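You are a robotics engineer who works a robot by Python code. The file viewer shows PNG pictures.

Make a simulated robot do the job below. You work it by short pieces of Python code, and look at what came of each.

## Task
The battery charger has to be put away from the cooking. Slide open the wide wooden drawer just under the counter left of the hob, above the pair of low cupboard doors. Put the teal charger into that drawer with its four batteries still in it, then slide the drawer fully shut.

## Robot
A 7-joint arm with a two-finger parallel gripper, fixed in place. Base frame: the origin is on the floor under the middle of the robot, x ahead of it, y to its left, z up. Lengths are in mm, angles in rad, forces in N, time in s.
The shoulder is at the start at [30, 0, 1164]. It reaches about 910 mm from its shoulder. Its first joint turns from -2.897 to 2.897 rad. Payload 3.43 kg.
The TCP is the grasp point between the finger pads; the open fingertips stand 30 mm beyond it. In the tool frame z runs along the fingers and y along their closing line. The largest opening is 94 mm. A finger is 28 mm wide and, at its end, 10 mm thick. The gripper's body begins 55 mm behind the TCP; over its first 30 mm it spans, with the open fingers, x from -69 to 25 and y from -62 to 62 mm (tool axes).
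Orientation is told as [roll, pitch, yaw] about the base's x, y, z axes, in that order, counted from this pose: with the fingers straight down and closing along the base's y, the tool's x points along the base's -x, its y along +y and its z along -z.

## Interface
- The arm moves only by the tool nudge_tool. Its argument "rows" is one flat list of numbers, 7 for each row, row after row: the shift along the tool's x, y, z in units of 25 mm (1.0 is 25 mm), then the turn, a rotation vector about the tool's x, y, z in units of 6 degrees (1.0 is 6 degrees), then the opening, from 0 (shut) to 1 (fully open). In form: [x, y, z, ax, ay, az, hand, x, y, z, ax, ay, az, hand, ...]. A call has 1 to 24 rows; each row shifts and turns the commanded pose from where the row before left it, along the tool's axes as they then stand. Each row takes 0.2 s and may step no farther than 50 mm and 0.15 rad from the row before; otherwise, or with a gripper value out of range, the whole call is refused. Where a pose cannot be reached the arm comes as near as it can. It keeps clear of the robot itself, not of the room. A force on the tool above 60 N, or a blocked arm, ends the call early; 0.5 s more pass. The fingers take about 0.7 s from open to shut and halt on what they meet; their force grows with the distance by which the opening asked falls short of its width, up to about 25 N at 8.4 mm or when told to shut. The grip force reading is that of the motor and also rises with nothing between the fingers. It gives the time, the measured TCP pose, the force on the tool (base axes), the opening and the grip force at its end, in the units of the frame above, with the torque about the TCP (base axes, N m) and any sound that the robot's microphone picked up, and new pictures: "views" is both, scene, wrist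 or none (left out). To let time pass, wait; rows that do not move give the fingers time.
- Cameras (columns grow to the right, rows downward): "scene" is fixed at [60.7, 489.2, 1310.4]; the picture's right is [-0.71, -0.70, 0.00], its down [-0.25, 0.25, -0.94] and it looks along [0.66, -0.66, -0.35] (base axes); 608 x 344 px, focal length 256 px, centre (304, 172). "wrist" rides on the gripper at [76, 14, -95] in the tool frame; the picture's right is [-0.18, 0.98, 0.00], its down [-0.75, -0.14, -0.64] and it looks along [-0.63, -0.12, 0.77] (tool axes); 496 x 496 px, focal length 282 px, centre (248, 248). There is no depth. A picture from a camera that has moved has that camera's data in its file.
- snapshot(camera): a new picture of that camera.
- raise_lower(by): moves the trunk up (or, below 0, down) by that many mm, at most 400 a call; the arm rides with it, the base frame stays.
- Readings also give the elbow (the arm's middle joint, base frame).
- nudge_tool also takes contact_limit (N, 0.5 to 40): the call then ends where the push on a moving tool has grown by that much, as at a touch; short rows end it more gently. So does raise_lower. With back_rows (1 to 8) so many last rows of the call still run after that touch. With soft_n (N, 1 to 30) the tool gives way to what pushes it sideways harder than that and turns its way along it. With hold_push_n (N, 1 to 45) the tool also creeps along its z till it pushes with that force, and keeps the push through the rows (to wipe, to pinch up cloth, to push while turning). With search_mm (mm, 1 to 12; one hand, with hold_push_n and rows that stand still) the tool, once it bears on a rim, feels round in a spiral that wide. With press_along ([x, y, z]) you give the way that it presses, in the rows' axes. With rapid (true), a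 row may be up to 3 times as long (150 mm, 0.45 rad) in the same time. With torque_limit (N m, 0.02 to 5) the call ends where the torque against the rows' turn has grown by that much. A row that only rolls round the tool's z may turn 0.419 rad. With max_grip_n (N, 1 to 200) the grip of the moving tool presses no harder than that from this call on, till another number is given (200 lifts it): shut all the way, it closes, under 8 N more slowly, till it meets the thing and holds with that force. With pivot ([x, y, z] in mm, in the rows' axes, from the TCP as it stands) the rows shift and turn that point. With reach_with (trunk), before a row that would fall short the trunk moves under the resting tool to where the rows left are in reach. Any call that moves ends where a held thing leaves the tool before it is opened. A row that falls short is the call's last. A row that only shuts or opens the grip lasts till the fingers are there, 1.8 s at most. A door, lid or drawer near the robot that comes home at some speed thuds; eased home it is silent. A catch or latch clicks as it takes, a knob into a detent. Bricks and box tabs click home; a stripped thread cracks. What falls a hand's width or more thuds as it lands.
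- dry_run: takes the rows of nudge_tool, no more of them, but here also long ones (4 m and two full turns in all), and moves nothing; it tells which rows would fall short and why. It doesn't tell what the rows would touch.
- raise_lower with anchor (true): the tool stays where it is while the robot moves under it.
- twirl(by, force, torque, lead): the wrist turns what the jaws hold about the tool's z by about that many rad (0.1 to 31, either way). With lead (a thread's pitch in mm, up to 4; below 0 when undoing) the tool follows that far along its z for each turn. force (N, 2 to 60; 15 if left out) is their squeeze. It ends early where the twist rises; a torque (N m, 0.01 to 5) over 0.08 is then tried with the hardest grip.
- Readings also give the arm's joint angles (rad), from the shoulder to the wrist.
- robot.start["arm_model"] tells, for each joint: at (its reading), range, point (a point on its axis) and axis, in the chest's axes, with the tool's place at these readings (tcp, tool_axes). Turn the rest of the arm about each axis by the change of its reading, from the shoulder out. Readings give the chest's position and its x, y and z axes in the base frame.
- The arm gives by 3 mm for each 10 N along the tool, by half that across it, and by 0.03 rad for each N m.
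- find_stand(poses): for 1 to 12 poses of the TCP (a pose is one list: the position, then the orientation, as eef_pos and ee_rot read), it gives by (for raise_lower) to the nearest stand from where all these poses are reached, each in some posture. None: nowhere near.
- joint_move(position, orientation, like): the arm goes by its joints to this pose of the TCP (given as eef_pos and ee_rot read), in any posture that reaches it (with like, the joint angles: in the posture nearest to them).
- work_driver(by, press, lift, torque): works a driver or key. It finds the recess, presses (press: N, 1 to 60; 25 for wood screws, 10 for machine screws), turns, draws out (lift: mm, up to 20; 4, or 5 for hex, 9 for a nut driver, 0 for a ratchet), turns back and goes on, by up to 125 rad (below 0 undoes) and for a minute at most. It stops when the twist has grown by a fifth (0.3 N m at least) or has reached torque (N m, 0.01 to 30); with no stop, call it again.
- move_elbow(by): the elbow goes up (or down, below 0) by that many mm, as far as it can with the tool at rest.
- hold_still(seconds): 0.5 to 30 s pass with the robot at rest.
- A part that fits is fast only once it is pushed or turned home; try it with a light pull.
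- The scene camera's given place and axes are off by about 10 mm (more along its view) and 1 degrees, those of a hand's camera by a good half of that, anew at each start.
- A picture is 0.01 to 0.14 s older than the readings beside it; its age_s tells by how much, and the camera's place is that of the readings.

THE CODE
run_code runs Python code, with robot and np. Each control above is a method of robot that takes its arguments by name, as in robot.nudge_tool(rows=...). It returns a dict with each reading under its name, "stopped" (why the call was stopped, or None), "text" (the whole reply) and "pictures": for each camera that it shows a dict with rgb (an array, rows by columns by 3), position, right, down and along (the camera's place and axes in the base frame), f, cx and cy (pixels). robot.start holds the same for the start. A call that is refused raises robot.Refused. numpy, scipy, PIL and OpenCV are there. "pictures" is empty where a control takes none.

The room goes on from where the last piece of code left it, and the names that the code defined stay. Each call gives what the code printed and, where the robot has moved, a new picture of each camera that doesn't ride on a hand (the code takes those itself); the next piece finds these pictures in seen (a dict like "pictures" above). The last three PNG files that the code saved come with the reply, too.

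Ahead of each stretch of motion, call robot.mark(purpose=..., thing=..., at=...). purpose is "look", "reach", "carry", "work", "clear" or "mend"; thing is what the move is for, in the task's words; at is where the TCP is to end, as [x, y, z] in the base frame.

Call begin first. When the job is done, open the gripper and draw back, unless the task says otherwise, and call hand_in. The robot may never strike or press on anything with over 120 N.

Request:
begin()

```text
The code runs in /workdir/runs/start0.
time: 0.0
eef_pos: [360.4, -226.3, 1197.8]
ee_rot: [0.0, -0.001, 0.0]
ft_force: [-0.5, -0.6, 0.1]
moment: [0.0, 0.0, -0.02]
opening: 94.0
gripper_force: 0.1
joint angles: [0.515, 0.126, -0.094, 1.909, 0.012, 1.107, -0.614]
elbow: [98.5, -43.2, 1519.0]
trunk travel left (down, up): [-173.0, 417.0]
chest position: [0.7, -0.6, 1163.1]
chest axes: [[1.0, 0.0002, -0.0001], [-0.0002, 1.0, 0.0001], [0.0001, -0.0001, 1.0]]
at 0 s; pictures: scene
```

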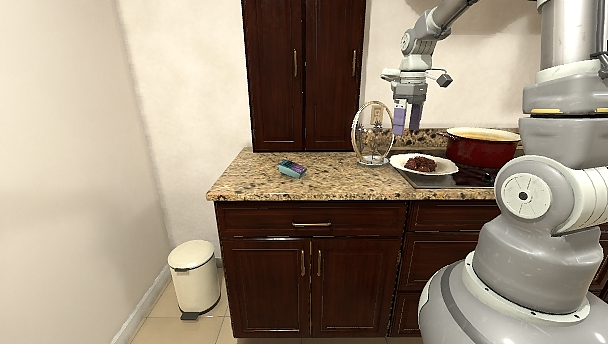

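```python
from PIL import Image
import json
print({k:v for k,v in robot.start.items() if k not in('pictures',)})
s=robot.snapshot(camera='scene'); w=robot.snapshot(camera='wrist')
S=s['pictures']['scene']; W=w['pictures']['wrist']
for P in (S,W): print({k:v for k,v in P.items() if k!='rgb'})
Image.fromarray(S['rgb']).resize((1824,1032),Image.LANCZOS).save('s.png')
Image.fromarray(W['rgb']).resize((992,992),Image.LANCZOS).save('w.png')
```

```text
{'stopped': None, 'text': 'time: 0.0\neef_pos: [360.4, -226.3, 1197.8]\nee_rot: [0.0, -0.001, 0.0]\nft_force: [-0.5, -0.6, 0.1]\nmoment: [0.0, 0.0, -0.02]\nopening: 94.0\ngripper_force: 0.1\njoint angles: [0.515, 0.126, -0.094, 1.909, 0.012, 1.107, -0.614]\nelbow: [98.5, -43.2, 1519.0]\ntrunk travel left (down, up): [-173.0, 417.0]\nchest position: [0.7, -0.6, 1163.1]\nchest axes: [[1.0, 0.0002, -0.0001], [-0.0002, 1.0, 0.0001], [0.0001, -0.0001, 1.0]]', 'time': 0.0, 'eef_pos': [360.4, -226.3, 1197.8], 'ee_rot': [0.0, -0.001, 0.0], 'ft_force': [-0.5, -0.6, 0.1], 'moment': [0.0, 0.0, -0.02], 'opening': 94.0, 'gripper_force': 0.1, 'joint angles': [0.515, 0.126, -0.094, 1.909, 0.012, 1.107, -0.614], 'elbow': [98.5, -43.2, 1519.0], 'trunk travel left (down, up)': [-173.0, 417.0], 'chest position': [0.7, -0.6, 1163.1], 'chest axes': [[1.0, 0.0002, -0.0001], [-0.0002, 1.0, 0.0001], [0.0001, -0.0001, 1.0]], 'arm_model': {'at': [0.51557, 0.12531, -0.09425, 1.90922, 0.01292, 1.10724, -0.61505], 'range': [[-2.86234, 2.86234], [-1.46608, 2.05949], [-2.56563, 2.56563], [0.03491, 2.56563], [-2.86234, 2.86234], [-2.00713, 2.00713], [-3.00197, 3.00197]], 'point': [[29.9, 0.1, -165.4], [29.8, 0.1, 0.2], [41.7, -6.6, 108.6], [99.9, -43.7, 356.7], [192.4, -108.4, 342.3], [359.4, -226.3, 240.2], [359.4, -226.4, 170.2]], 'axis': [[0.0001, -0.0001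, -1.0], [0.4931, 0.87, 0.0], [0.1086, -0.0615, 0.9922], [0.5721, 0.8201, -0.0117], [0.7308, -0.5162, -0.4467], [0.5768, 0.8169, -0.0002], [0.0002, -0.0004, -1.0]], 'slides': [False, False, False, False, False, False, False], 'tcp': [359.4, -226.4, 35.2], 'tool_axes': [[-1.0, -0.0002, -0.0002], [-0.0002, 1.0, -0.0004], [0.0002, -0.0004, -1.0]]}}
{'position': array([  60.7,  489.2, 1310.4]), 'right': array([-0.7104, -0.7038,  0.    ]), 'down': array([-0.2491,  0.2514, -0.9353]), 'along': array([ 0.6583, -0.6644, -0.3539]), 'f': 255.9, 'cx': 304.0, 'cy': 172.0, 'age_s': 0.069}
{'position': array([ 283.6, -211.7, 1293.8]), 'right': array([1.830e-01, 9.831e-01, 1.000e-04]), 'down': array([ 0.7537, -0.1404,  0.642 ]), 'along': array([ 0.6312, -0.1173, -0.7667]), 'f': 281.8, 'cx': 248.0, 'cy': 248.0, 'age_s': 0.047}
at 0 s; pictures: s.png, w.png
```

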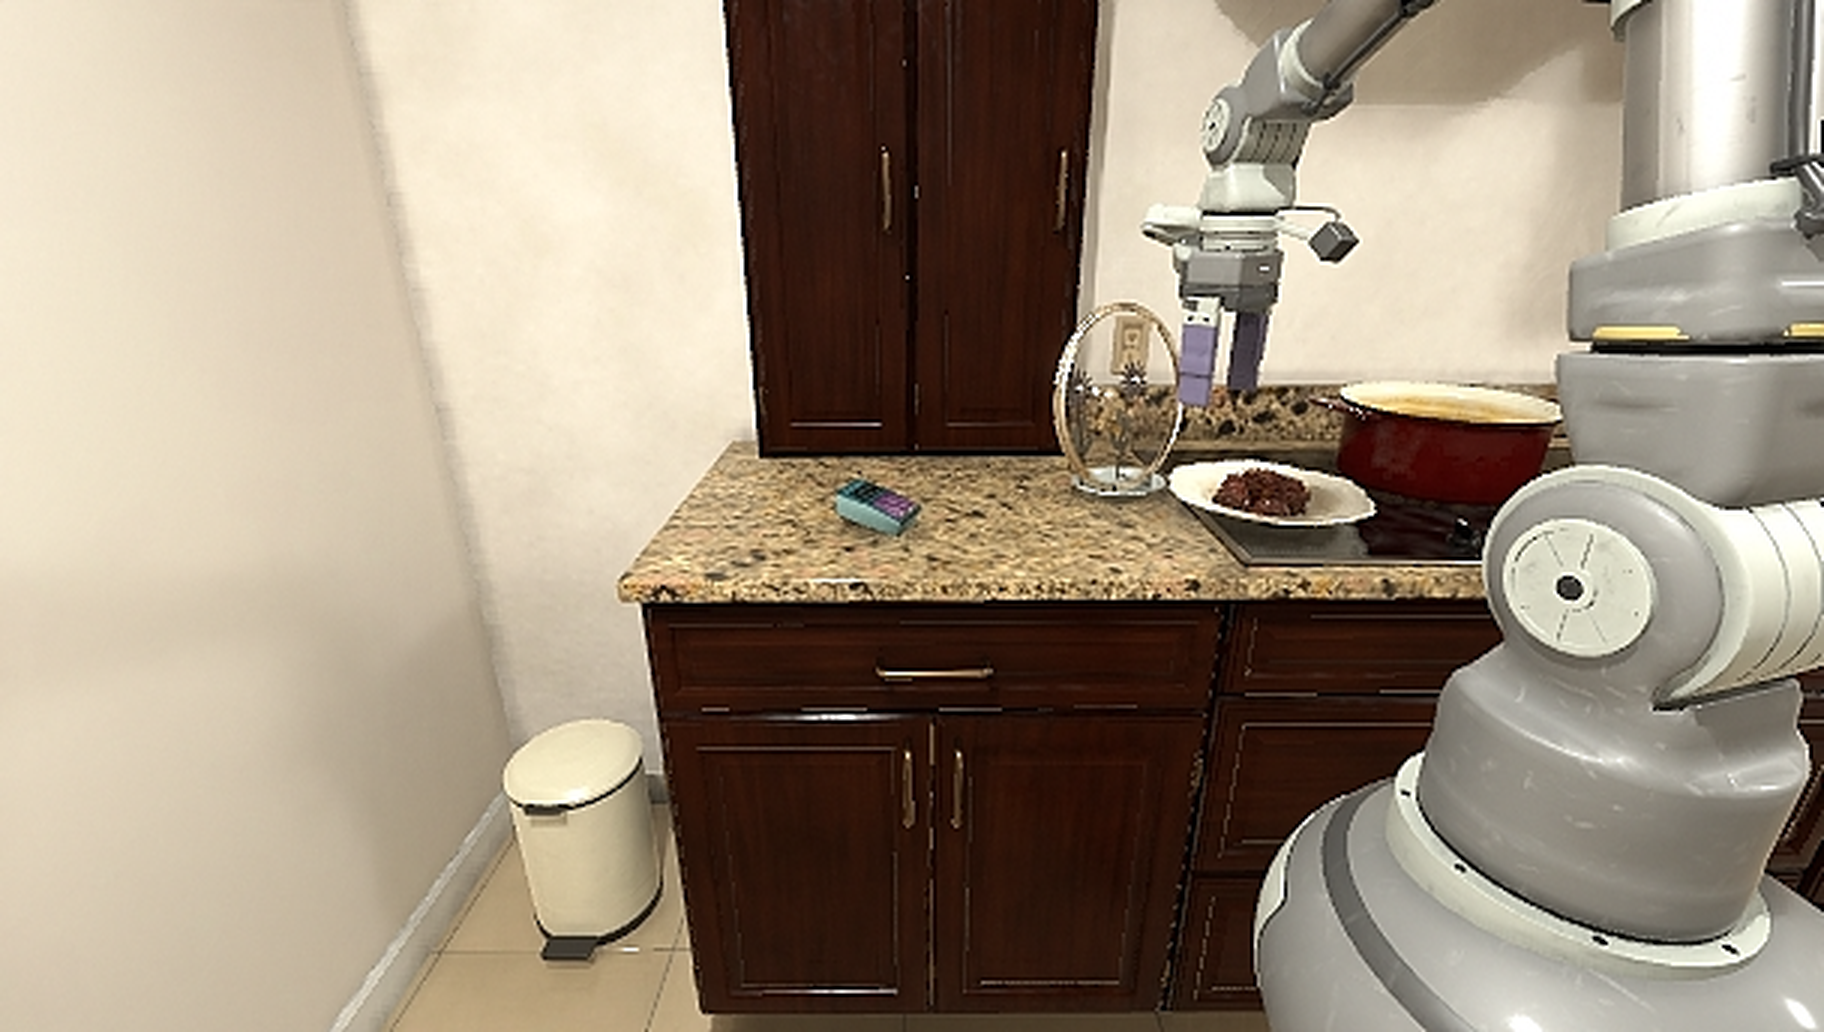

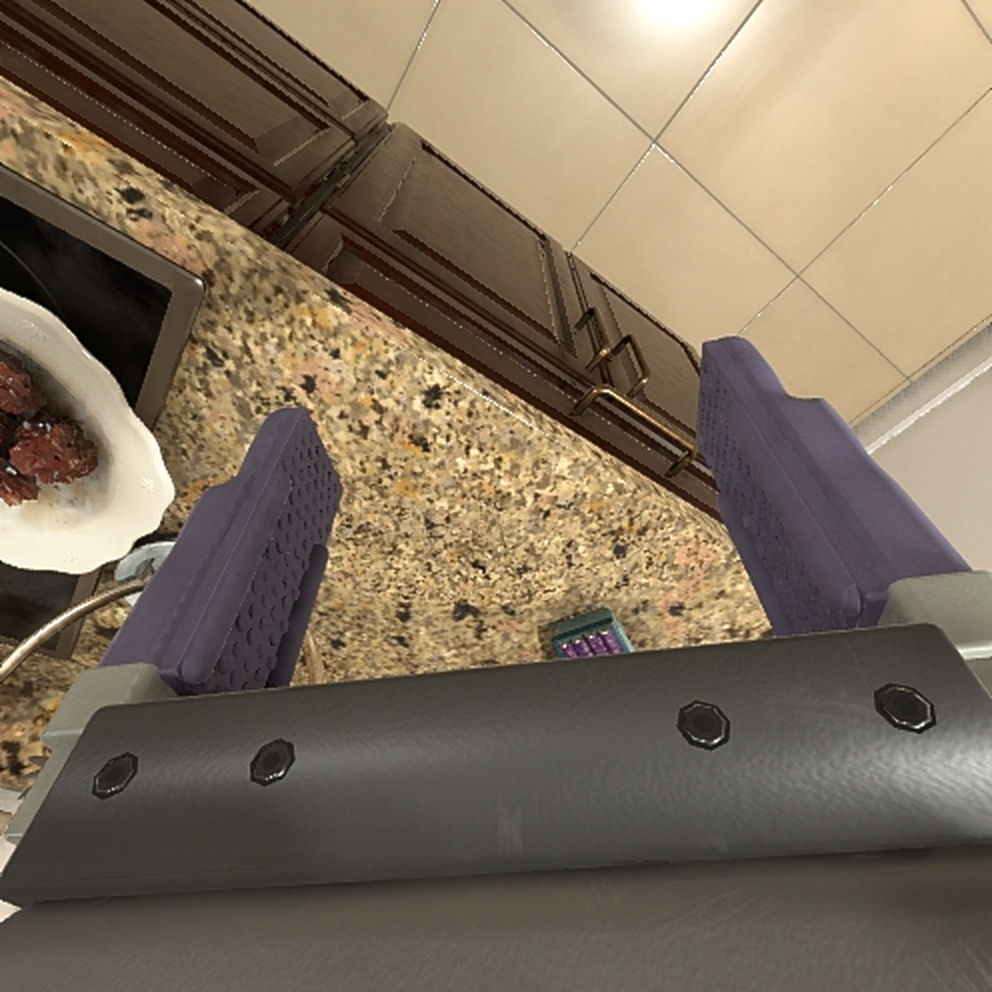

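```python
from scipy.spatial.transform import Rotation as Rot
def ray(P,u,v):
    d=P['along']+P['right']*(u-P['cx'])/P['f']+P['down']*(v-P['cy'])/P['f']
    return np.array(P['position'],float), d/np.linalg.norm(d)
def onz(P,u,v,z):
    o,d=ray(P,u,v); return o+d*(z-o[2])/d[2]
def tri(*obs):
    A=np.zeros((3,3));b=np.zeros(3);L=[]
    for P,u,v in obs:
        o,d=ray(P,u,v);M=np.eye(3)-np.outer(d,d);A+=M;b+=M@o;L.append((o,M))
    x=np.linalg.solve(A,b); return x.round(1),[round(float(np.linalg.norm(M@(x-o))),1) for o,M in L]
def proj(P,x):
    d=np.array(x,float)-P['position'];z=d@P['along']
    return np.array([P['cx']+P['f']*(d@P['right'])/z,P['cy']+P['f']*(d@P['down'])/z])
from PIL import ImageDraw
def crop(P,box,k,name,gamma=1.0,step=10,pts=None):
    a=(255*(P['rgb']/255.)**gamma).astype(np.uint8)
    im=Image.fromarray(a).crop(box).resize(((box[2]-box[0])*k,(box[3]-box[1])*k),Image.BICUBIC)
    d=ImageDraw.Draw(im)
    for u in range((box[0]//step+1)*step,box[2],step):
        d.line([((u-box[0])*k,0),((u-box[0])*k,8)],fill='cyan');d.text(((u-box[0])*k+2,8),str(u),fill='cyan')
    for v in range((box[1]//step+1)*step,box[3],step):
        d.line([(0,(v-box[1])*k),(8,(v-box[1])*k)],fill='cyan');d.text((10,(v-box[1])*k-4),str(v),fill='cyan')
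    if pts is not None:
        for p in pts:
            u,v=proj(P,p);x=(u-box[0])*k;y=(v-box[1])*k
            d.ellipse([x-3,y-3,x+3,y+3],outline='red')
    im.save(name)
S0,W0=S,W
crop(S,(265,145,325,190),16,'a.png')
crop(S,(275,195,355,285),11,'b.png',0.6)
crop(W,(260,140,380,340),6,'c.png',0.7)
print('hob',tri((S,1243/3,563/3),(W,205/2,283/2)))
```

```text
hob (array([ 380.7, -424.9,  916. ]), [3.0, 3.0])
at 0 s; pictures: a.png, b.png, c.png
```

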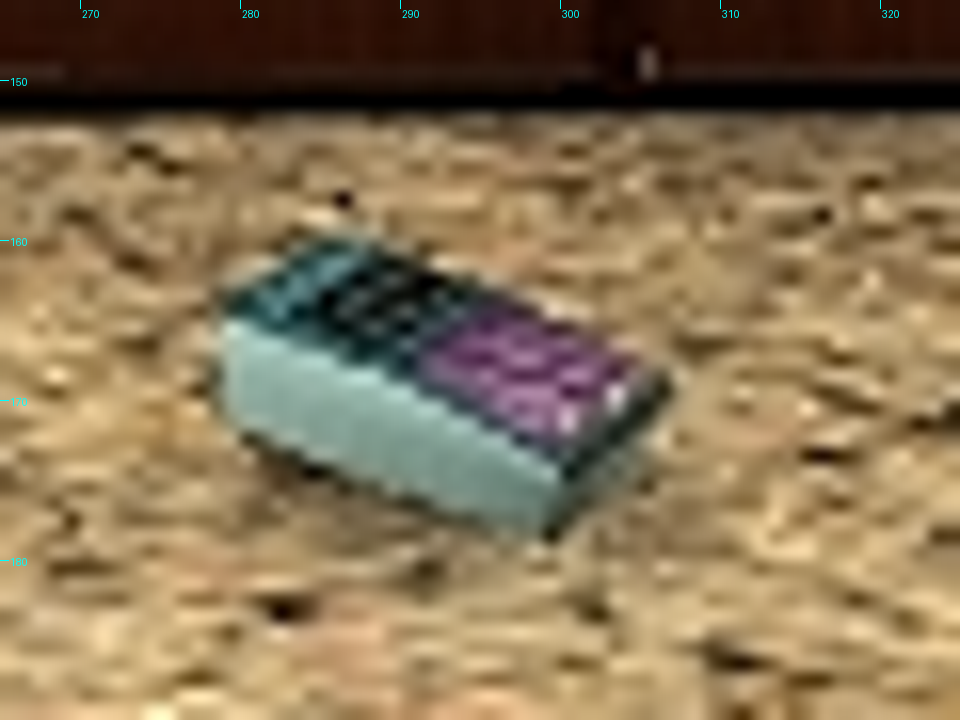

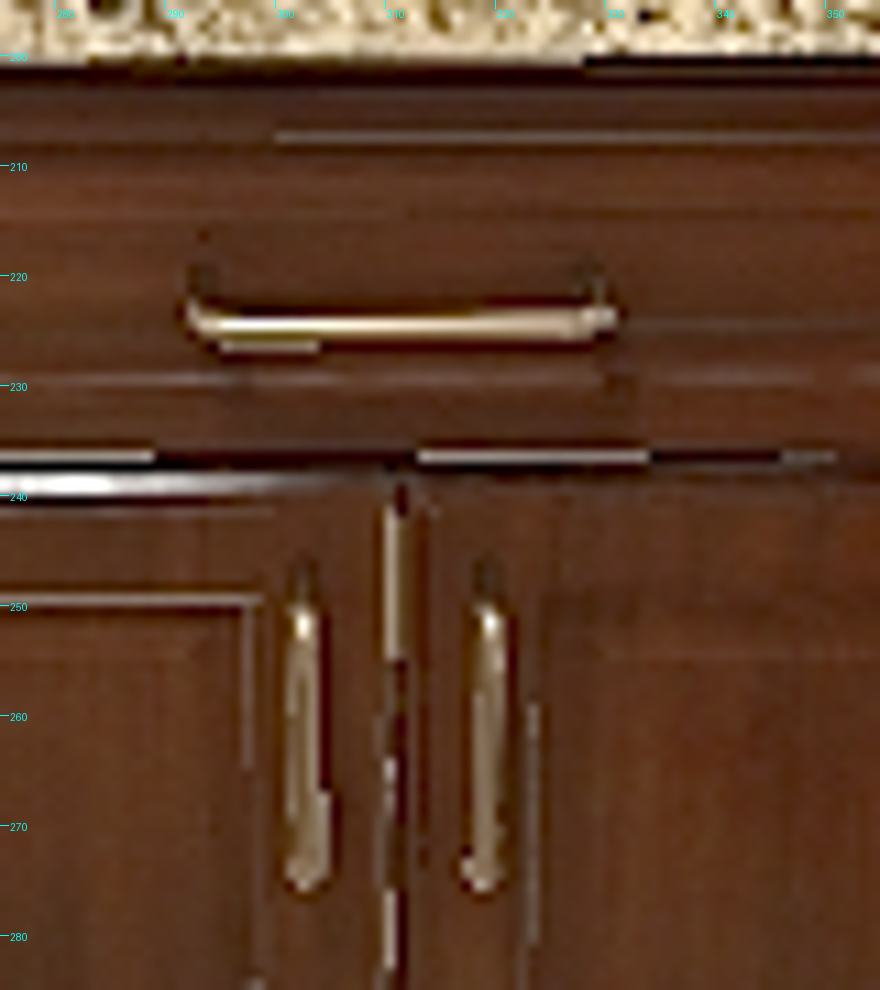

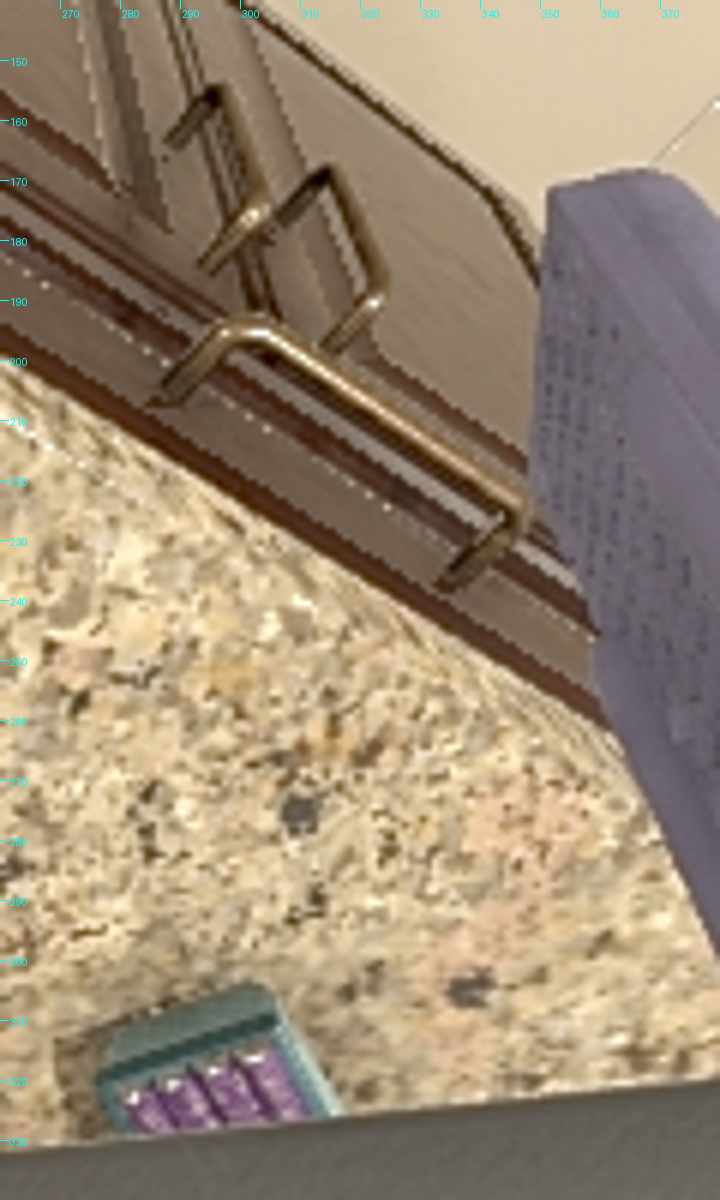

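```python
print('handle R corner',tri((S,330,224.3),(W,298.5,192.5)))
print('handle L corner',tri((S,292.7,224.6),(W,348.5,224.5)))
print('handle R foot',tri((S,328.7,219.5),(W,287.5,207)))
print('handle L foot',tri((S,293.3,220),(W,334.5,237.5)))
print('door handle R top',tri((S,319.5,251),(W,304,174)))
print('door handle L top',tri((S,302.5,251),(W,324,188.5)))
print('ch bottom near',tri((S,299.3,178.6),(W,304,304.5)))
print('ch top near',tri((S,299.8,174.5),(W,306.5,310)))
print('ch top far',tri((S,307,168.7),(W,276.5,320)))
for z in (905,912):
  print(z)
  for n,u,v in [('cnt corner',620/3,580/3),('cnt edge',1200/3,580/3),('cab L',760/3,457/3),('cab R',1055/3,455/3),('ch b1',299.3,178.6),('ch b2',279.5,171.5),('ch b3',306,173),('orn',1118/3,490/3)]:
    print(n,onz(S,u,v,z).round())
  for u,v in [(0,40),(140,124),(260,200),(360,263)]:
    print(onz(W,u,v,z-15).round())
print('floor', [onz(W,u/2,v/2,0).round() for u,v in [(655,145),(797,275),(510,5),(575,245),(757,3)]])
```

```text
handle R corner (array([ 572.3, -163.4,  791.2]), [1.3, 1.3])
handle L corner (array([668.4, -62.8, 792.9]), [1.8, 1.8])
handle R foot (array([ 600.8, -188.5,  790. ]), [2.9, 2.9])
handle L foot (array([699. , -92.1, 789. ]), [4.4, 4.4])
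door handle R top (array([ 595.2, -135.4,  672.7]), [0.2, 0.2])
door handle L top (array([642.6, -89.5, 672.2]), [0.3, 0.3])
ch bottom near (array([ 757.4, -183.4,  919.2]), [4.3, 4.3])
ch top near (array([ 751.2, -180.8,  939. ]), [3.7, 3.7])
ch top far (array([ 770.7, -243.3,  941.9]), [2.8, 2.8])
905
cnt corner [913. 136. 905.]
cnt edge [ 409. -363.  905.]
cab L [1237. -293.  905.]
cab R [ 852. -693.  905.]
ch b1 [ 774. -203.  905.]
ch b2 [ 898. -199.  905.]
ch b3 [ 800. -269.  905.]
orn [ 660. -595.  905.]
[ 256. -498.  890.]
[ 372. -378.  890.]
[ 519. -235.  890.]
[694. -65. 890.]
912
cnt corner [898. 143. 912.]
cnt edge [ 403. -348.  912.]
cab L [1216. -280.  912.]
cab R [ 838. -673.  912.]
ch b1 [ 761. -191.  912.]
ch b2 [ 883. -187.  912.]
ch b3 [ 787. -256.  912.]
orn [ 649. -576.  912.]
[ 256. -493.  897.]
[ 370. -375.  897.]
[ 515. -235.  897.]
[687. -68. 897.]
floor [array([520.,  63.,   0.]), array([834., 376.,   0.]), array([ 263., -183.,    0.]), array([ 678., -110.,    0.]), array([339., 237.,   0.])]
at 0 s; pictures: none, as the robot has not moved
```

```python
R0=np.diag([-1.,1,-1]); Z=np.array([0,0,1.])
def Rof(rpy): return Rot.from_euler('xyz',rpy).as_matrix()@R0
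def rpyof(R): return Rot.from_matrix(R@R0).as_euler('xyz')
ang=np.radians(44.7); A=np.array([np.cos(ang),np.sin(ang),0]); N=np.array([-np.sin(ang),np.cos(ang),0])
def st(p): p=np.array(p,float); return np.array([p@A,p@N,p[2]]).round(1)
def xyz(s,t,z): return s*A+t*N+z*Z
last=robot.start
def pose(r=None):
    r=r or last; return np.array(r['eef_pos'],float),Rof(r['ee_rot'])
def rows_from(p,R,seq):
    out=[]
    for q,Q,h in seq:
        out+=list(R.T@(q-p)/25)+list(np.degrees(Rot.from_matrix(R.T@Q).as_rotvec())/6)+[float(np.clip(h,0,1))]
        p,R=q,Q
    return [float(x) for x in out]
from scipy.spatial.transform import Slerp
from scipy.ndimage import gaussian_filter1d
def path(start,wps,v=40,w=0.12,blend=0.6,ramp=2.0):
    # waypoints (p,R,hand); rounded corners, eased ends
    K=[start]+wps; T=[0]
    for a,b in zip(K,K[1:]):
        T.append(T[-1]+max(np.linalg.norm(b[0]-a[0])/v,Rot.from_matrix(a[1].T@b[1]).magnitude()/w,1e-3))
    T=np.array(T); tt=np.linspace(0,T[-1],1000); dt=tt[1]
    P=np.stack([np.interp(tt,T,[k[0][i] for k in K]) for i in range(3)],1)
    Q=Slerp(T,Rot.from_matrix([k[1] for k in K]))(tt).as_quat()
    for i in range(1,len(Q)):
        if Q[i]@Q[i-1]<0: Q[i]*=-1
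    H=np.interp(tt,T,[k[2] for k in K])
    X=np.c_[P,Q]
    if len(wps)>1 and blend>0:
        X=np.r_[2*X[0]-X[:0:-1],X,2*X[-1]-X[-2::-1]]
        X=gaussian_filter1d(X,blend/dt,axis=0)[999:1999]
    n=1
    while True:
        k=np.arange(n)+.5; sp=np.minimum(1,np.minimum(k,n-k)/ramp)
        if sp.sum()>=T[-1]: break
        n+=1
    u=np.cumsum(sp)/sp.sum()
    return [(X[i,:3],Rot.from_quat(X[i,3:]).as_matrix(),H[i]) for i in np.round(u*999).astype(int)]
def brief(r):
    print({k:r[k] for k in ('stopped','time','eef_pos','ee_rot','ft_force','moment','opening','gripper_force','joint angles','elbow','chest position') if k in r},'st',st(r['eef_pos']))
def Rhandle(phi):
    z=-N*np.cos(phi)-Z*np.sin(phi); x=-A; return np.c_[x,np.cross(z,x),z]
def Rgrasp(yaw,tilt): return Rof([0,-np.radians(tilt),np.radians(yaw)])
Hc=np.array([620.3,-113.1,792.]); print(st(Hc))
Rh=Rhandle(np.radians(30))
p,R=pose()
seq=path((p,R,1),[(Hc-90*Rh[:,2],Rh,.5)])
print(len(seq))
g=Hc-12*Rh[:,2]
print(robot.dry_run(rows=rows_from(p,R,seq+[(g,Rh,.5),(g+130*N,Rh,0),(g+260*N,Rh,0),(g+300*N,Rh,0)]))['text'])
for tilt in (30,35,40,45,50):
    print(tilt,robot.find_stand(poses=[[812,-203,950]+list(rpyof(Rgrasp(12,tilt)))])['text'])
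# body silhouette
for u,v in [(1255,930),(1290,830),(1350,790),(1270,1025)]:
    o,d=ray(S,u/3,v/3); k=-(o[:2]@d[:2])/(d[:2]@d[:2]); x=o+k*d; print('body',x.round(),np.linalg.norm(x[:2]).round(),st(x))
def ont(P,u,v,t):
    o,d=ray(P,u,v); return o+d*(t-o@N)/(d@N)
for u,v in [(645,607),(1222,607),(662,710),(1212,710)]: print('front',st(ont(S,u/3,v/3,-550)))
p,R=pose()
crop(S,(370,40,470,145),9,'a.png',pts=[p+R@np.array(q) for q in [(0,0,0),(0,52,30),(0,-52,30),(76,14,-95),(-69,62,-55),(-69,-62,-55),(25,62,-55),(25,-62,-55),(0,0,-205)]])
```

```text
[ 361.4 -516.7  792. ]
14
every row is in reach
30 by: None
35 by: None
40 by: None
45 by: None
50 by: None
body [170.  42. 855.] 175.0 [150.4 -90.1 855. ]
body [164.  37. 944.] 168.0 [142.4 -88.6 943.9]
body [139.  23. 982.] 141.0 [115.2 -81.2 982.2]
body [151.  30. 768.] 154.0 [128.  -85.1 768.3]
front [ 720.7 -550.   865.5]
front [   1.4 -550.   865.7]
front [ 717.  -550.   713.6]
front [  -7.1 -550.   713.9]
at 0 s; pictures: scene, a.png
```

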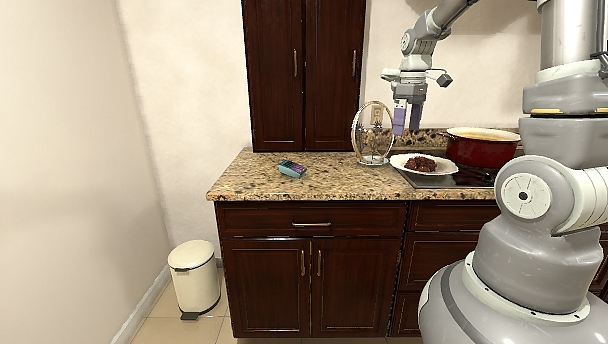

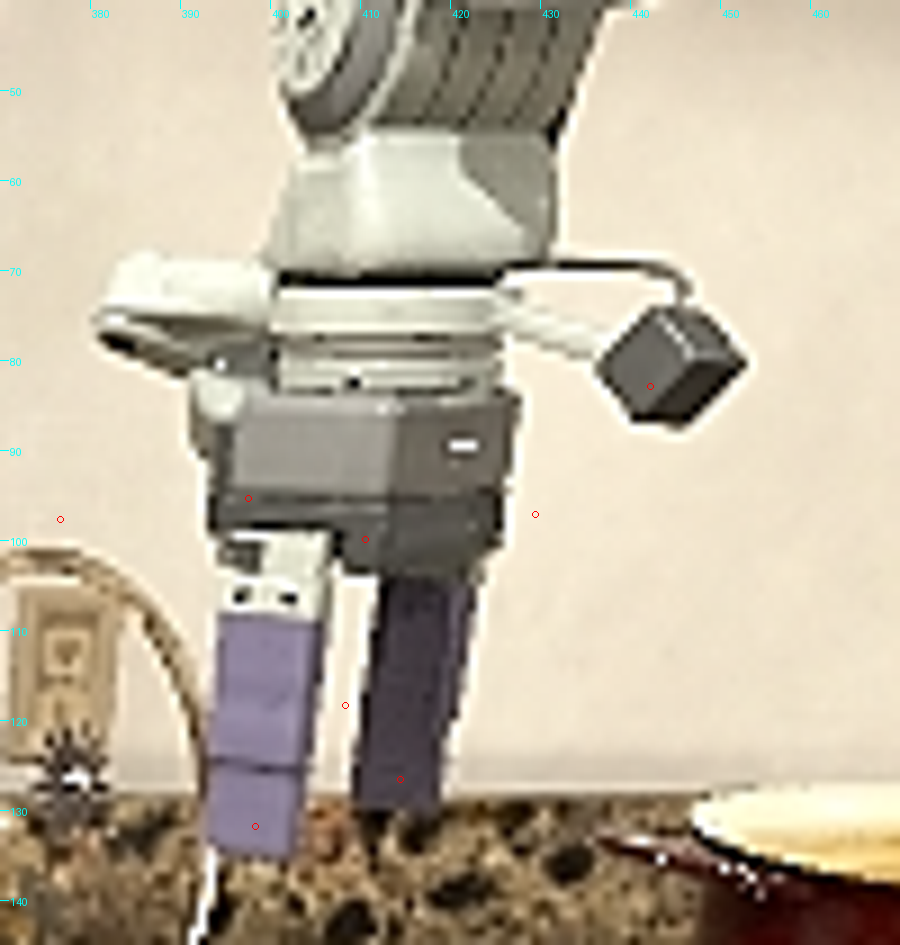

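```python
M=robot.start['arm_model']; q0=np.array(M['at']); PT=np.array(M['point']); AX=np.array(M['axis']); RG=np.array(M['range'])
def fk(q,chest=(0.7,-0.6,1163.1)):
    Rr=np.eye(3);t=np.zeros(3);pts=[]
    for i in range(7):
        pts.append(Rr@PT[i]+t+chest)
        Ri=Rot.from_rotvec(AX[i]/np.linalg.norm(AX[i])*(q[i]-q0[i])).as_matrix()
        t=t+Rr@(PT[i]-Ri@PT[i]);Rr=Rr@Ri
    return Rr@np.array(M['tcp'])+t+chest,Rr@np.array(M['tool_axes']).T,np.array(pts)
for q4 in (0.035,0.2,0.3,0.4,0.5,0.6,0.8,1.0):
    q=q0.copy();q[3]=q4;_,_,pts=fk(q);print(q4,np.linalg.norm(pts[5]-pts[1]).round(1))
for yaw in (-15,0,12):
  for tilt in (35,45,55,65):
    out=[]
    for x in (760,780,800,820):
        Rg=Rgrasp(yaw,tilt);pp=np.array([x,-203,950.]);wr=pp-205*Rg[:,2]
        out.append((x,int(np.hypot(wr[0]-30.5,wr[1])),robot.find_stand(poses=[list(pp)+list(rpyof(Rg))])['by']))
    print(yaw,tilt,out)
```

```text
0.035 701.2
0.2 704.0
0.3 703.3
0.4 700.9
0.5 696.8
0.6 690.9
0.8 674.0
1.0 650.4
-15 35 [(760, 639, 0.0), (780, 658, 0.0), (800, 678, None), (820, 697, None)]
-15 45 [(760, 612, 0.0), (780, 631, 0.0), (800, 650, 0.0), (820, 670, None)]
-15 55 [(760, 589, -100.0), (780, 608, -100.0), (800, 627, -100.0), (820, 647, -100.0)]
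-15 65 [(760, 571, -100.0), (780, 590, -100.0), (800, 610, -100.0), (820, 629, -100.0)]
0 35 [(760, 644, 0.0), (780, 663, 0.0), (800, 682, None), (820, 701, None)]
0 45 [(760, 618, 0.0), (780, 637, 0.0), (800, 656, 0.0), (820, 675, None)]
0 55 [(760, 597, -100.0), (780, 615, -100.0), (800, 634, -100.0), (820, 653, -100.0)]
0 65 [(760, 580, -100.0), (780, 599, -100.0), (800, 617, -100.0), (820, 636, -100.0)]
12 35 [(760, 655, 0.0), (780, 674, None), (800, 692, None), (820, 711, None)]
12 45 [(760, 632, 0.0), (780, 650, 0.0), (800, 669, None), (820, 688, None)]
12 55 [(760, 613, -100.0), (780, 631, -100.0), (800, 650, -100.0), (820, 668, None)]
12 65 [(760, 598, -100.0), (780, 617, -100.0), (800, 635, -100.0), (820, 654, -100.0)]
at 0 s; pictures: scene
```

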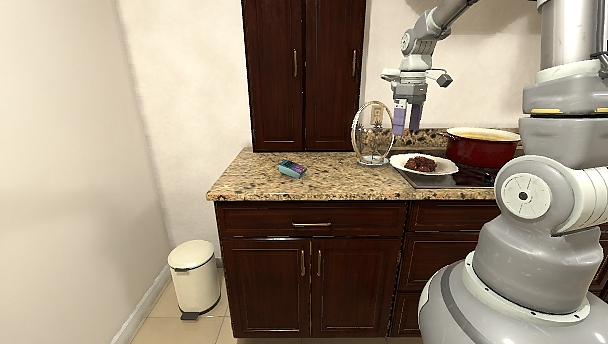

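```python
p,R=pose()
for yaw,tilt,x in [(12,40,790),(12,40,800),(12,40,810),(12,45,810),(12,45,820),(12,50,810),(12,50,820)]:
    Rg=Rgrasp(yaw,tilt);pp=np.array([x,-203,950.]);wr=pp-205*Rg[:,2]
    print(yaw,tilt,x,int(np.hypot(wr[0]-30.5,wr[1])),int(np.linalg.norm(wr-[30.5,0,1163])),robot.dry_run(rows=rows_from(p,R,[(pp-80*Rg[:,2],Rg,1),(pp,Rg,1)]))['text'])
```

```text
12 40 790 671 673 every row is in reach
12 40 800 680 683 every row is in reach
12 40 810 690 692 every row is in reach
12 45 810 678 682 every row is in reach
12 45 820 688 691 every row is in reach
12 50 810 668 673 every row is in reach
12 50 820 678 682 every row is in reach
at 0 s; pictures: scene
```

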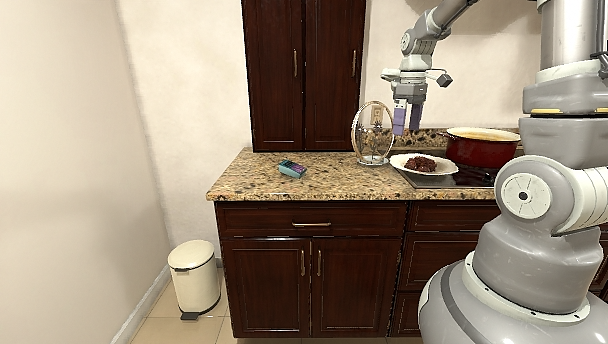

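```python
hand=1.0
def go(wps,views='wrist',v=40,w=0.12,blend=0.6,ramp=2.0,extra=[],**kw):
    global last,hand,W
    p,R=pose(); seq=path((p,R,hand),wps,v,w,blend,ramp)
    rows=rows_from(p,R,seq)+list(extra)
    r=robot.nudge_tool(rows=rows,views=views,**kw); last=r; hand=rows[-1]; print(len(rows)//7,'rows'); print(r['text']); print('st',st(r['eef_pos']))
    if 'wrist' in r['pictures']:
        W=r['pictures']['wrist']; Image.fromarray(W['rgb']).resize((992,992),Image.LANCZOS).save('w.png')
    return r
pre=Hc-80*Rh[:,2]
robot.mark(purpose='reach',thing='drawer handle',at=list(Hc-12*Rh[:,2]))
r=go([(pre,Rh,.5)]); W1=W
```

```text
14 rows
time: 3.4
eef_pos: [570.6, -63.0, 832.8]
ee_rot: [-1.047, 0.001, 0.782]
ft_force: [-0.5, 0.0, 0.0]
moment: [0.01, 0.01, -0.03]
opening: 47.9
gripper_force: 0.1
joint angles: [-1.044, 1.772, -1.091, 1.864, -0.48, -0.192, 0.768]
elbow: [238.2, 287.9, 1072.4]
joints allow a turn about the tool's z of: [5.76, -4.538]
trunk travel left (down, up): [-173.0, 417.0]
chest position: [-0.8, 0.4, 1162.1]
chest axes: [[1.0, 0.0, -0.0002], [0.0, 1.0, -0.0001], [0.0002, 0.0001, 1.0]]
st [ 361.3 -446.1  832.8]
at 3 s; pictures: scene, w.png
```

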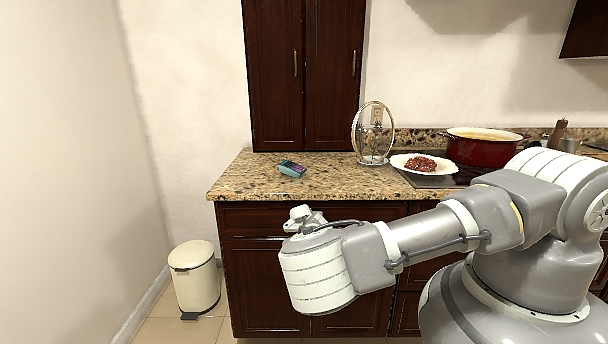

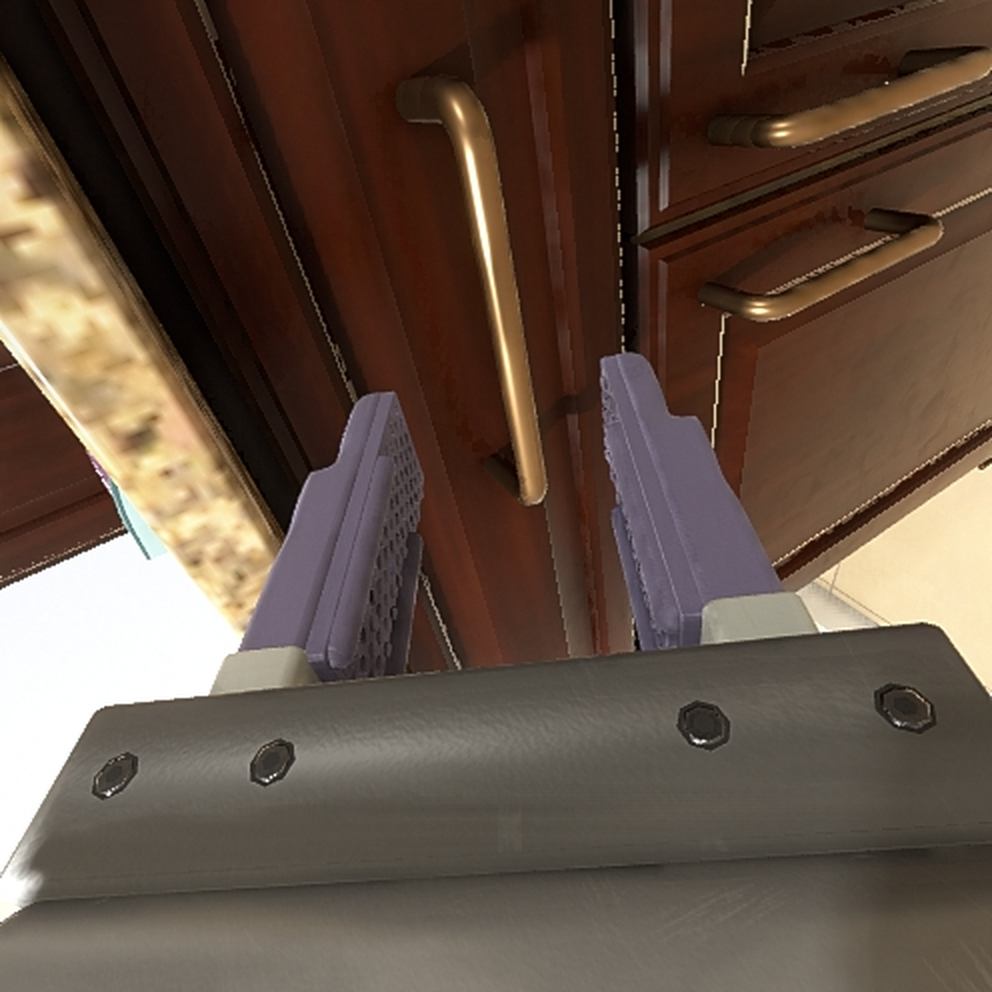

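```python
for n,a,b,c in [('Rc',(298.5,192.5),(231,46),(330,224.3)),('Lc',(348.5,224.5),(268,250),(292.7,224.6)),('Rf',(287.5,207),(204,51),(328.7,219.5)),('Lf',(334.5,237.5),(248,230),(293.3,220)),('dR',(304,174),(384,66),(319.5,251)),('dL',(324,188.5),(382,156),(302.5,251))]:
    x,e=tri((W0,*a),(W1,*b)); y,f=tri((W0,*a),(W1,*b),(S0,*c)); print(n,st(x),e,st(y),f)
p,R=pose()
crop(W1,(150,10,400,300),4,'a.png',0.7,step=20,pts=[Hc+k*A for k in (-68,-40,0,40,68)]+[p+R@np.array(q) for q in [(0,0,0),(14,24,30),(14,-24,30),(-14,24,30),(-14,-24,30)]])
```

```text
Rc [ 296.1 -521.4  785.9] [0.4, 0.4] [ 293.6 -519.5  788.7] [0.9, 3.0, 3.1]
Lc [ 436.2 -517.4  788.4] [0.2, 0.2] [ 431.6 -514.6  791.6] [2.2, 1.8, 1.9]
Rf [ 298.5 -559.6  786.5] [0.5, 0.5] [ 295.9 -557.4  788.2] [2.5, 2.2, 3.8]
Lf [ 442.2 -562.2  783.1] [0.6, 0.6] [ 433.6 -556.   788. ] [4.7, 3.6, 4.8]
dR [ 329.5 -515.7  673. ] [1.5, 1.5] [ 328.7 -515.1  673.3] [0.9, 2.1, 1.3]
dL [ 401.5 -519.   660.1] [0.7, 0.7] [ 394.6 -513.8  671.8] [2.1, 3.4, 1.6]
at 3 s; pictures: a.png
```

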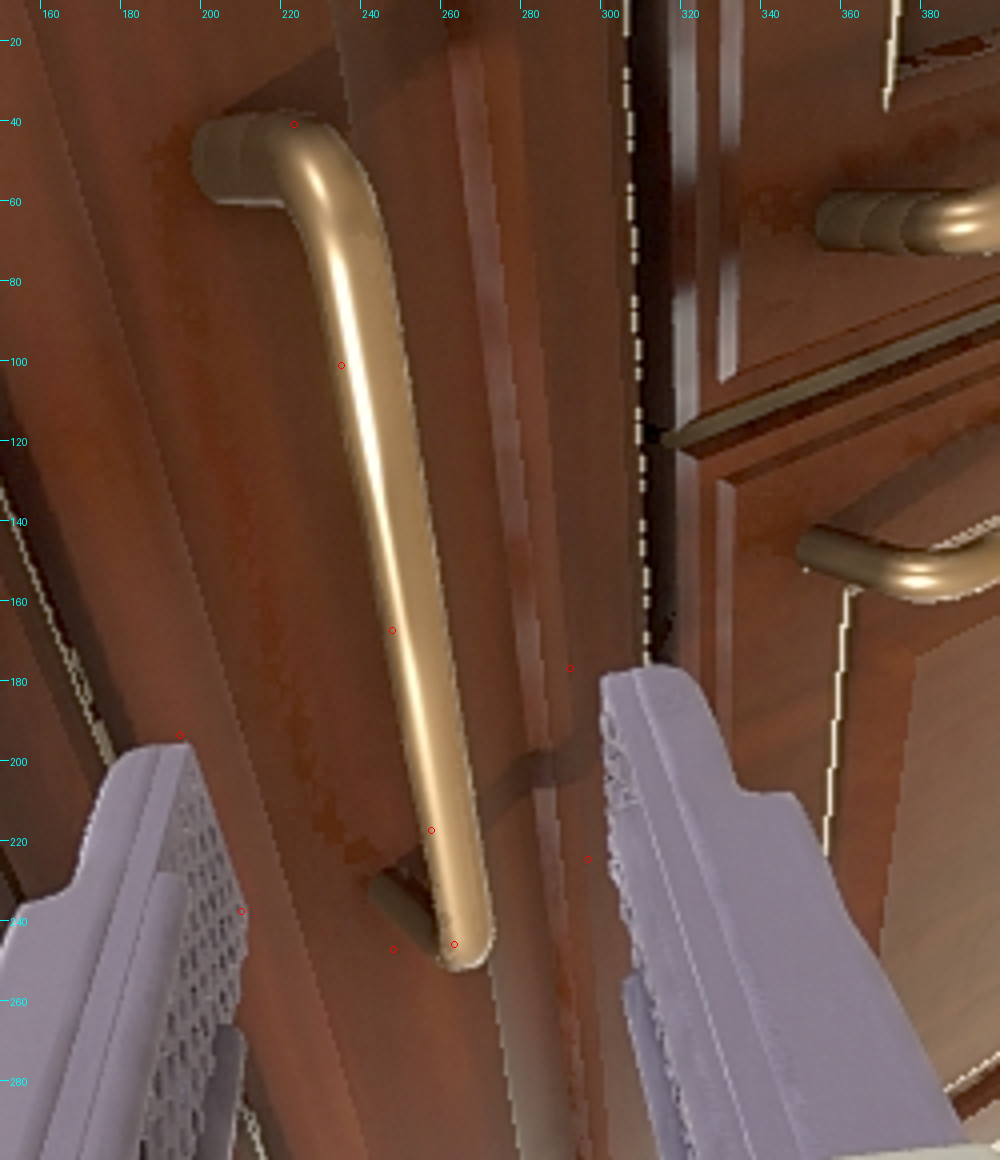

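```python
Hc=xyz(363,-519,790); g=Hc-13*Rh[:,2]
robot.mark(purpose='reach',thing='drawer handle',at=list(g))
r=go([(g,Rh,.32)],v=22,extra=[0,0,0,0,0,0,0])
```

```text
7 rows
time: 5.7
eef_pos: [615.5, -105.7, 796.1]
ee_rot: [-1.047, 0.003, 0.78]
ft_force: [-0.2, 0.7, -0.1]
moment: [-0.16, 0.15, 0.1]
opening: 10.8
gripper_force: 25.0
joint angles: [-0.864, 1.859, -1.119, 1.646, -0.466, -0.164, 0.754]
elbow: [280.4, 239.2, 1045.9]
joints allow a turn about the tool's z of: [5.76, -4.538]
trunk travel left (down, up): [-173.0, 417.0]
chest position: [-0.7, 0.4, 1162.1]
chest axes: [[1.0, 0.0, -0.0003], [0.0, 1.0, -0.0001], [0.0003, 0.0001, 1.0]]
st [ 363.1 -508.1  796.1]
at 6 s; pictures: scene, w.png
```

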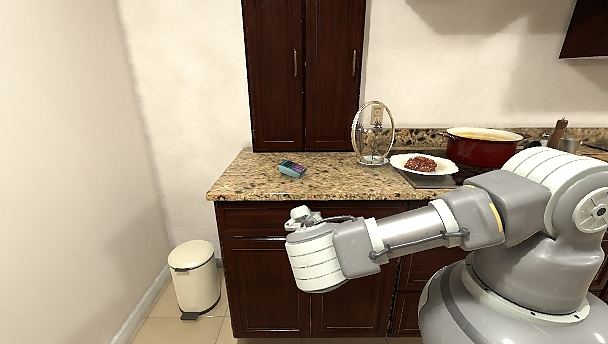

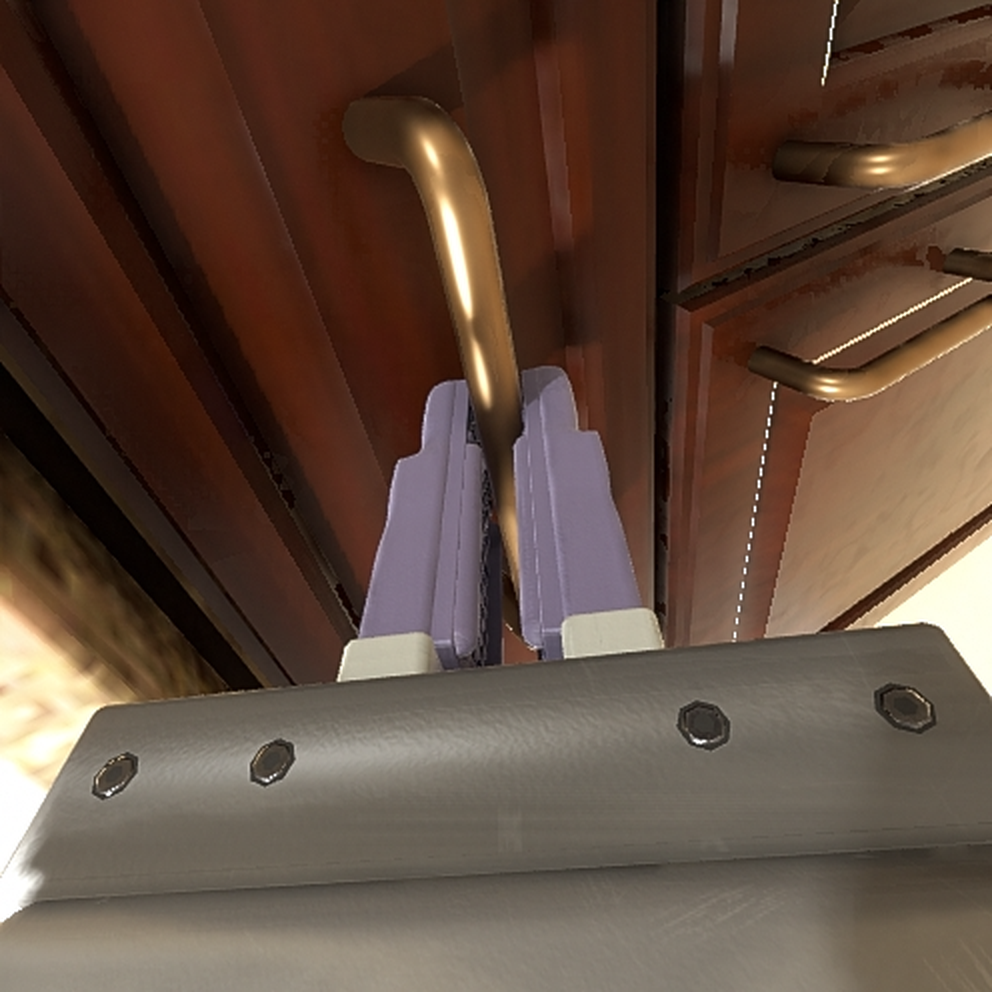

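```python
W2=W; p_closed,R_closed=pose()
tgt=p_closed+260*N
d=robot.dry_run(rows=rows_from(p_closed,R_closed,path((p_closed,R_closed,0),[(tgt,R_closed,0)],v=20,ramp=3)))['text']; print(d)
if 'every row' in d:
    robot.mark(purpose='work',thing='drawer',at=list(tgt))
    r=go([(tgt,R_closed,0)],v=20,ramp=3,soft_n=10)
```

```text
every row is in reach
16 rows
time: 9.4
eef_pos: [432.4, 75.9, 796.9]
ee_rot: [-1.048, 0.006, 0.777]
ft_force: [3.6, -4.6, -0.1]
moment: [-0.3, 0.16, -0.04]
opening: 10.8
gripper_force: 25.1
joint angles: [-1.499, 1.674, -0.831, 2.028, -0.305, 0.096, 0.826]
elbow: [81.8, 357.9, 1098.9]
joints allow a turn about the tool's z of: [3.665, -4.712]
trunk travel left (down, up): [-173.0, 417.0]
chest position: [-0.5, 0.2, 1162.1]
chest axes: [[1.0, 0.0, -0.0004], [0.0, 1.0, 0.0001], [0.0004, -0.0001, 1.0]]
st [ 360.7 -250.2  796.9]
at 9 s; pictures: scene, w.png
```

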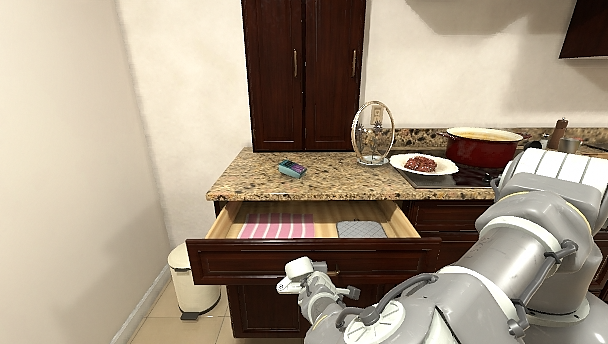

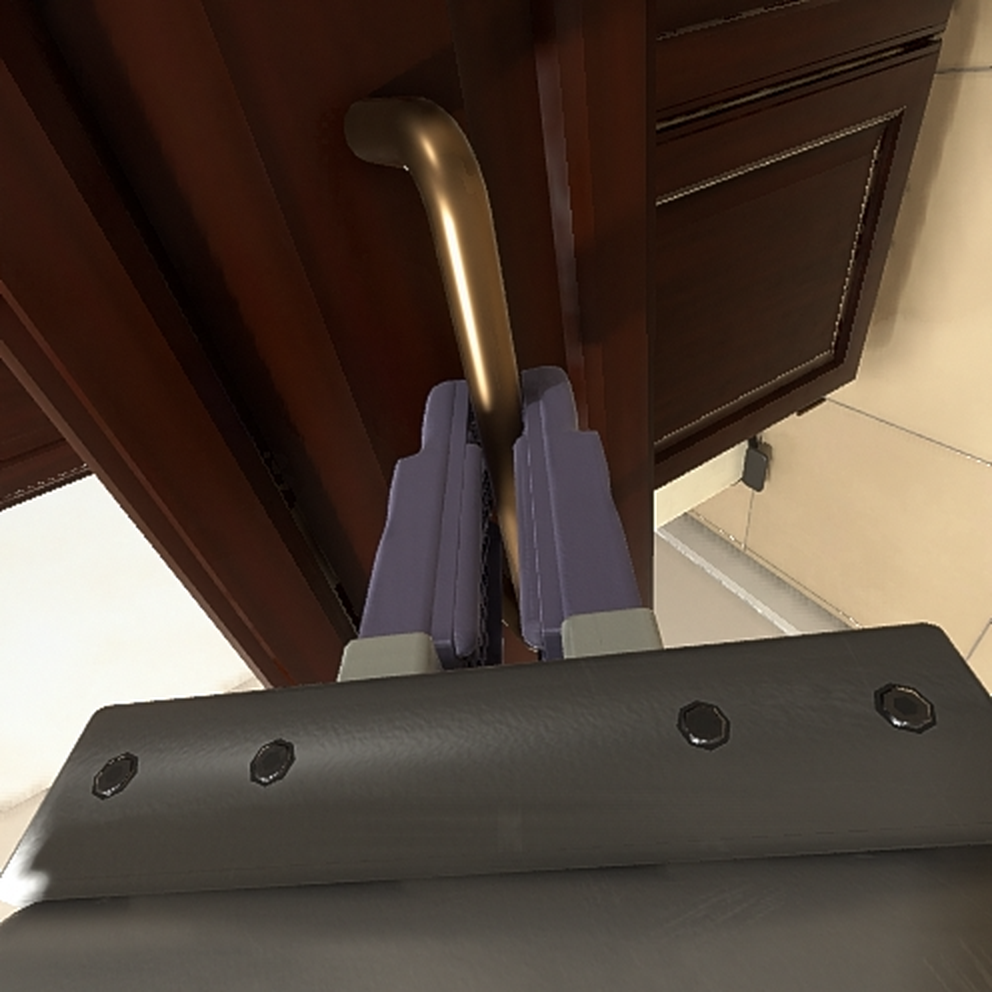

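```python
p_open,R_open=pose(); W3=W
S1=robot.snapshot(camera='scene')['pictures']['scene']
acc=np.mean([robot.snapshot(camera='scene')['pictures']['scene']['rgb'] for _ in range(6)],0); S1['rgb']=acc
crop(S1,(180,140,450,295),6,'a.png',0.8)
for z in (725,740):
    print(z,[(n,st(onz(S1,u,v,z))) for n,u,v in [('towelBL',248,213.5),('towelBR',313,213.5),('towelFR',314,237),('potBL',337,221.5),('potBR',380,221.5),('potFL',338,237)]])
for u,v in [(186,240),(441,238),(194,284)]: print(st(ont(S1,u,v,-295)))
print(np.degrees(np.arctan2(*(p_open-p_closed)[[1,0]])))
crop(S1,(265,145,325,190),16,'b.png')
```

```text
725 [('towelBL', array([ 641.3, -711.3,  725. ])), ('towelBR', array([ 347.2, -711.5,  725. ])), ('towelFR', array([ 349.1, -531.7,  725. ])), ('potBL', array([ 246.7, -643.9,  725. ])), ('potBR', array([  62.8, -644. ,  725. ])), ('potFL', array([ 256.3, -531.8,  725. ]))]
740 [('towelBL', array([ 634.8, -685.3,  740. ])), ('towelBR', array([ 348.2, -685.5,  740. ])), ('towelFR', array([ 350.1, -510.3,  740. ])), ('potBL', array([ 250.3, -619.6,  740. ])), ('potBR', array([  71.1, -619.7,  740. ])), ('potFL', array([ 259.6, -510.3,  740. ]))]
[ 716.6 -295.   880.6]
[   7.2 -295.   887.5]
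[ 718.2 -295.   723.4]
135.2356544684727
at 9 s; pictures: a.png, b.png
```

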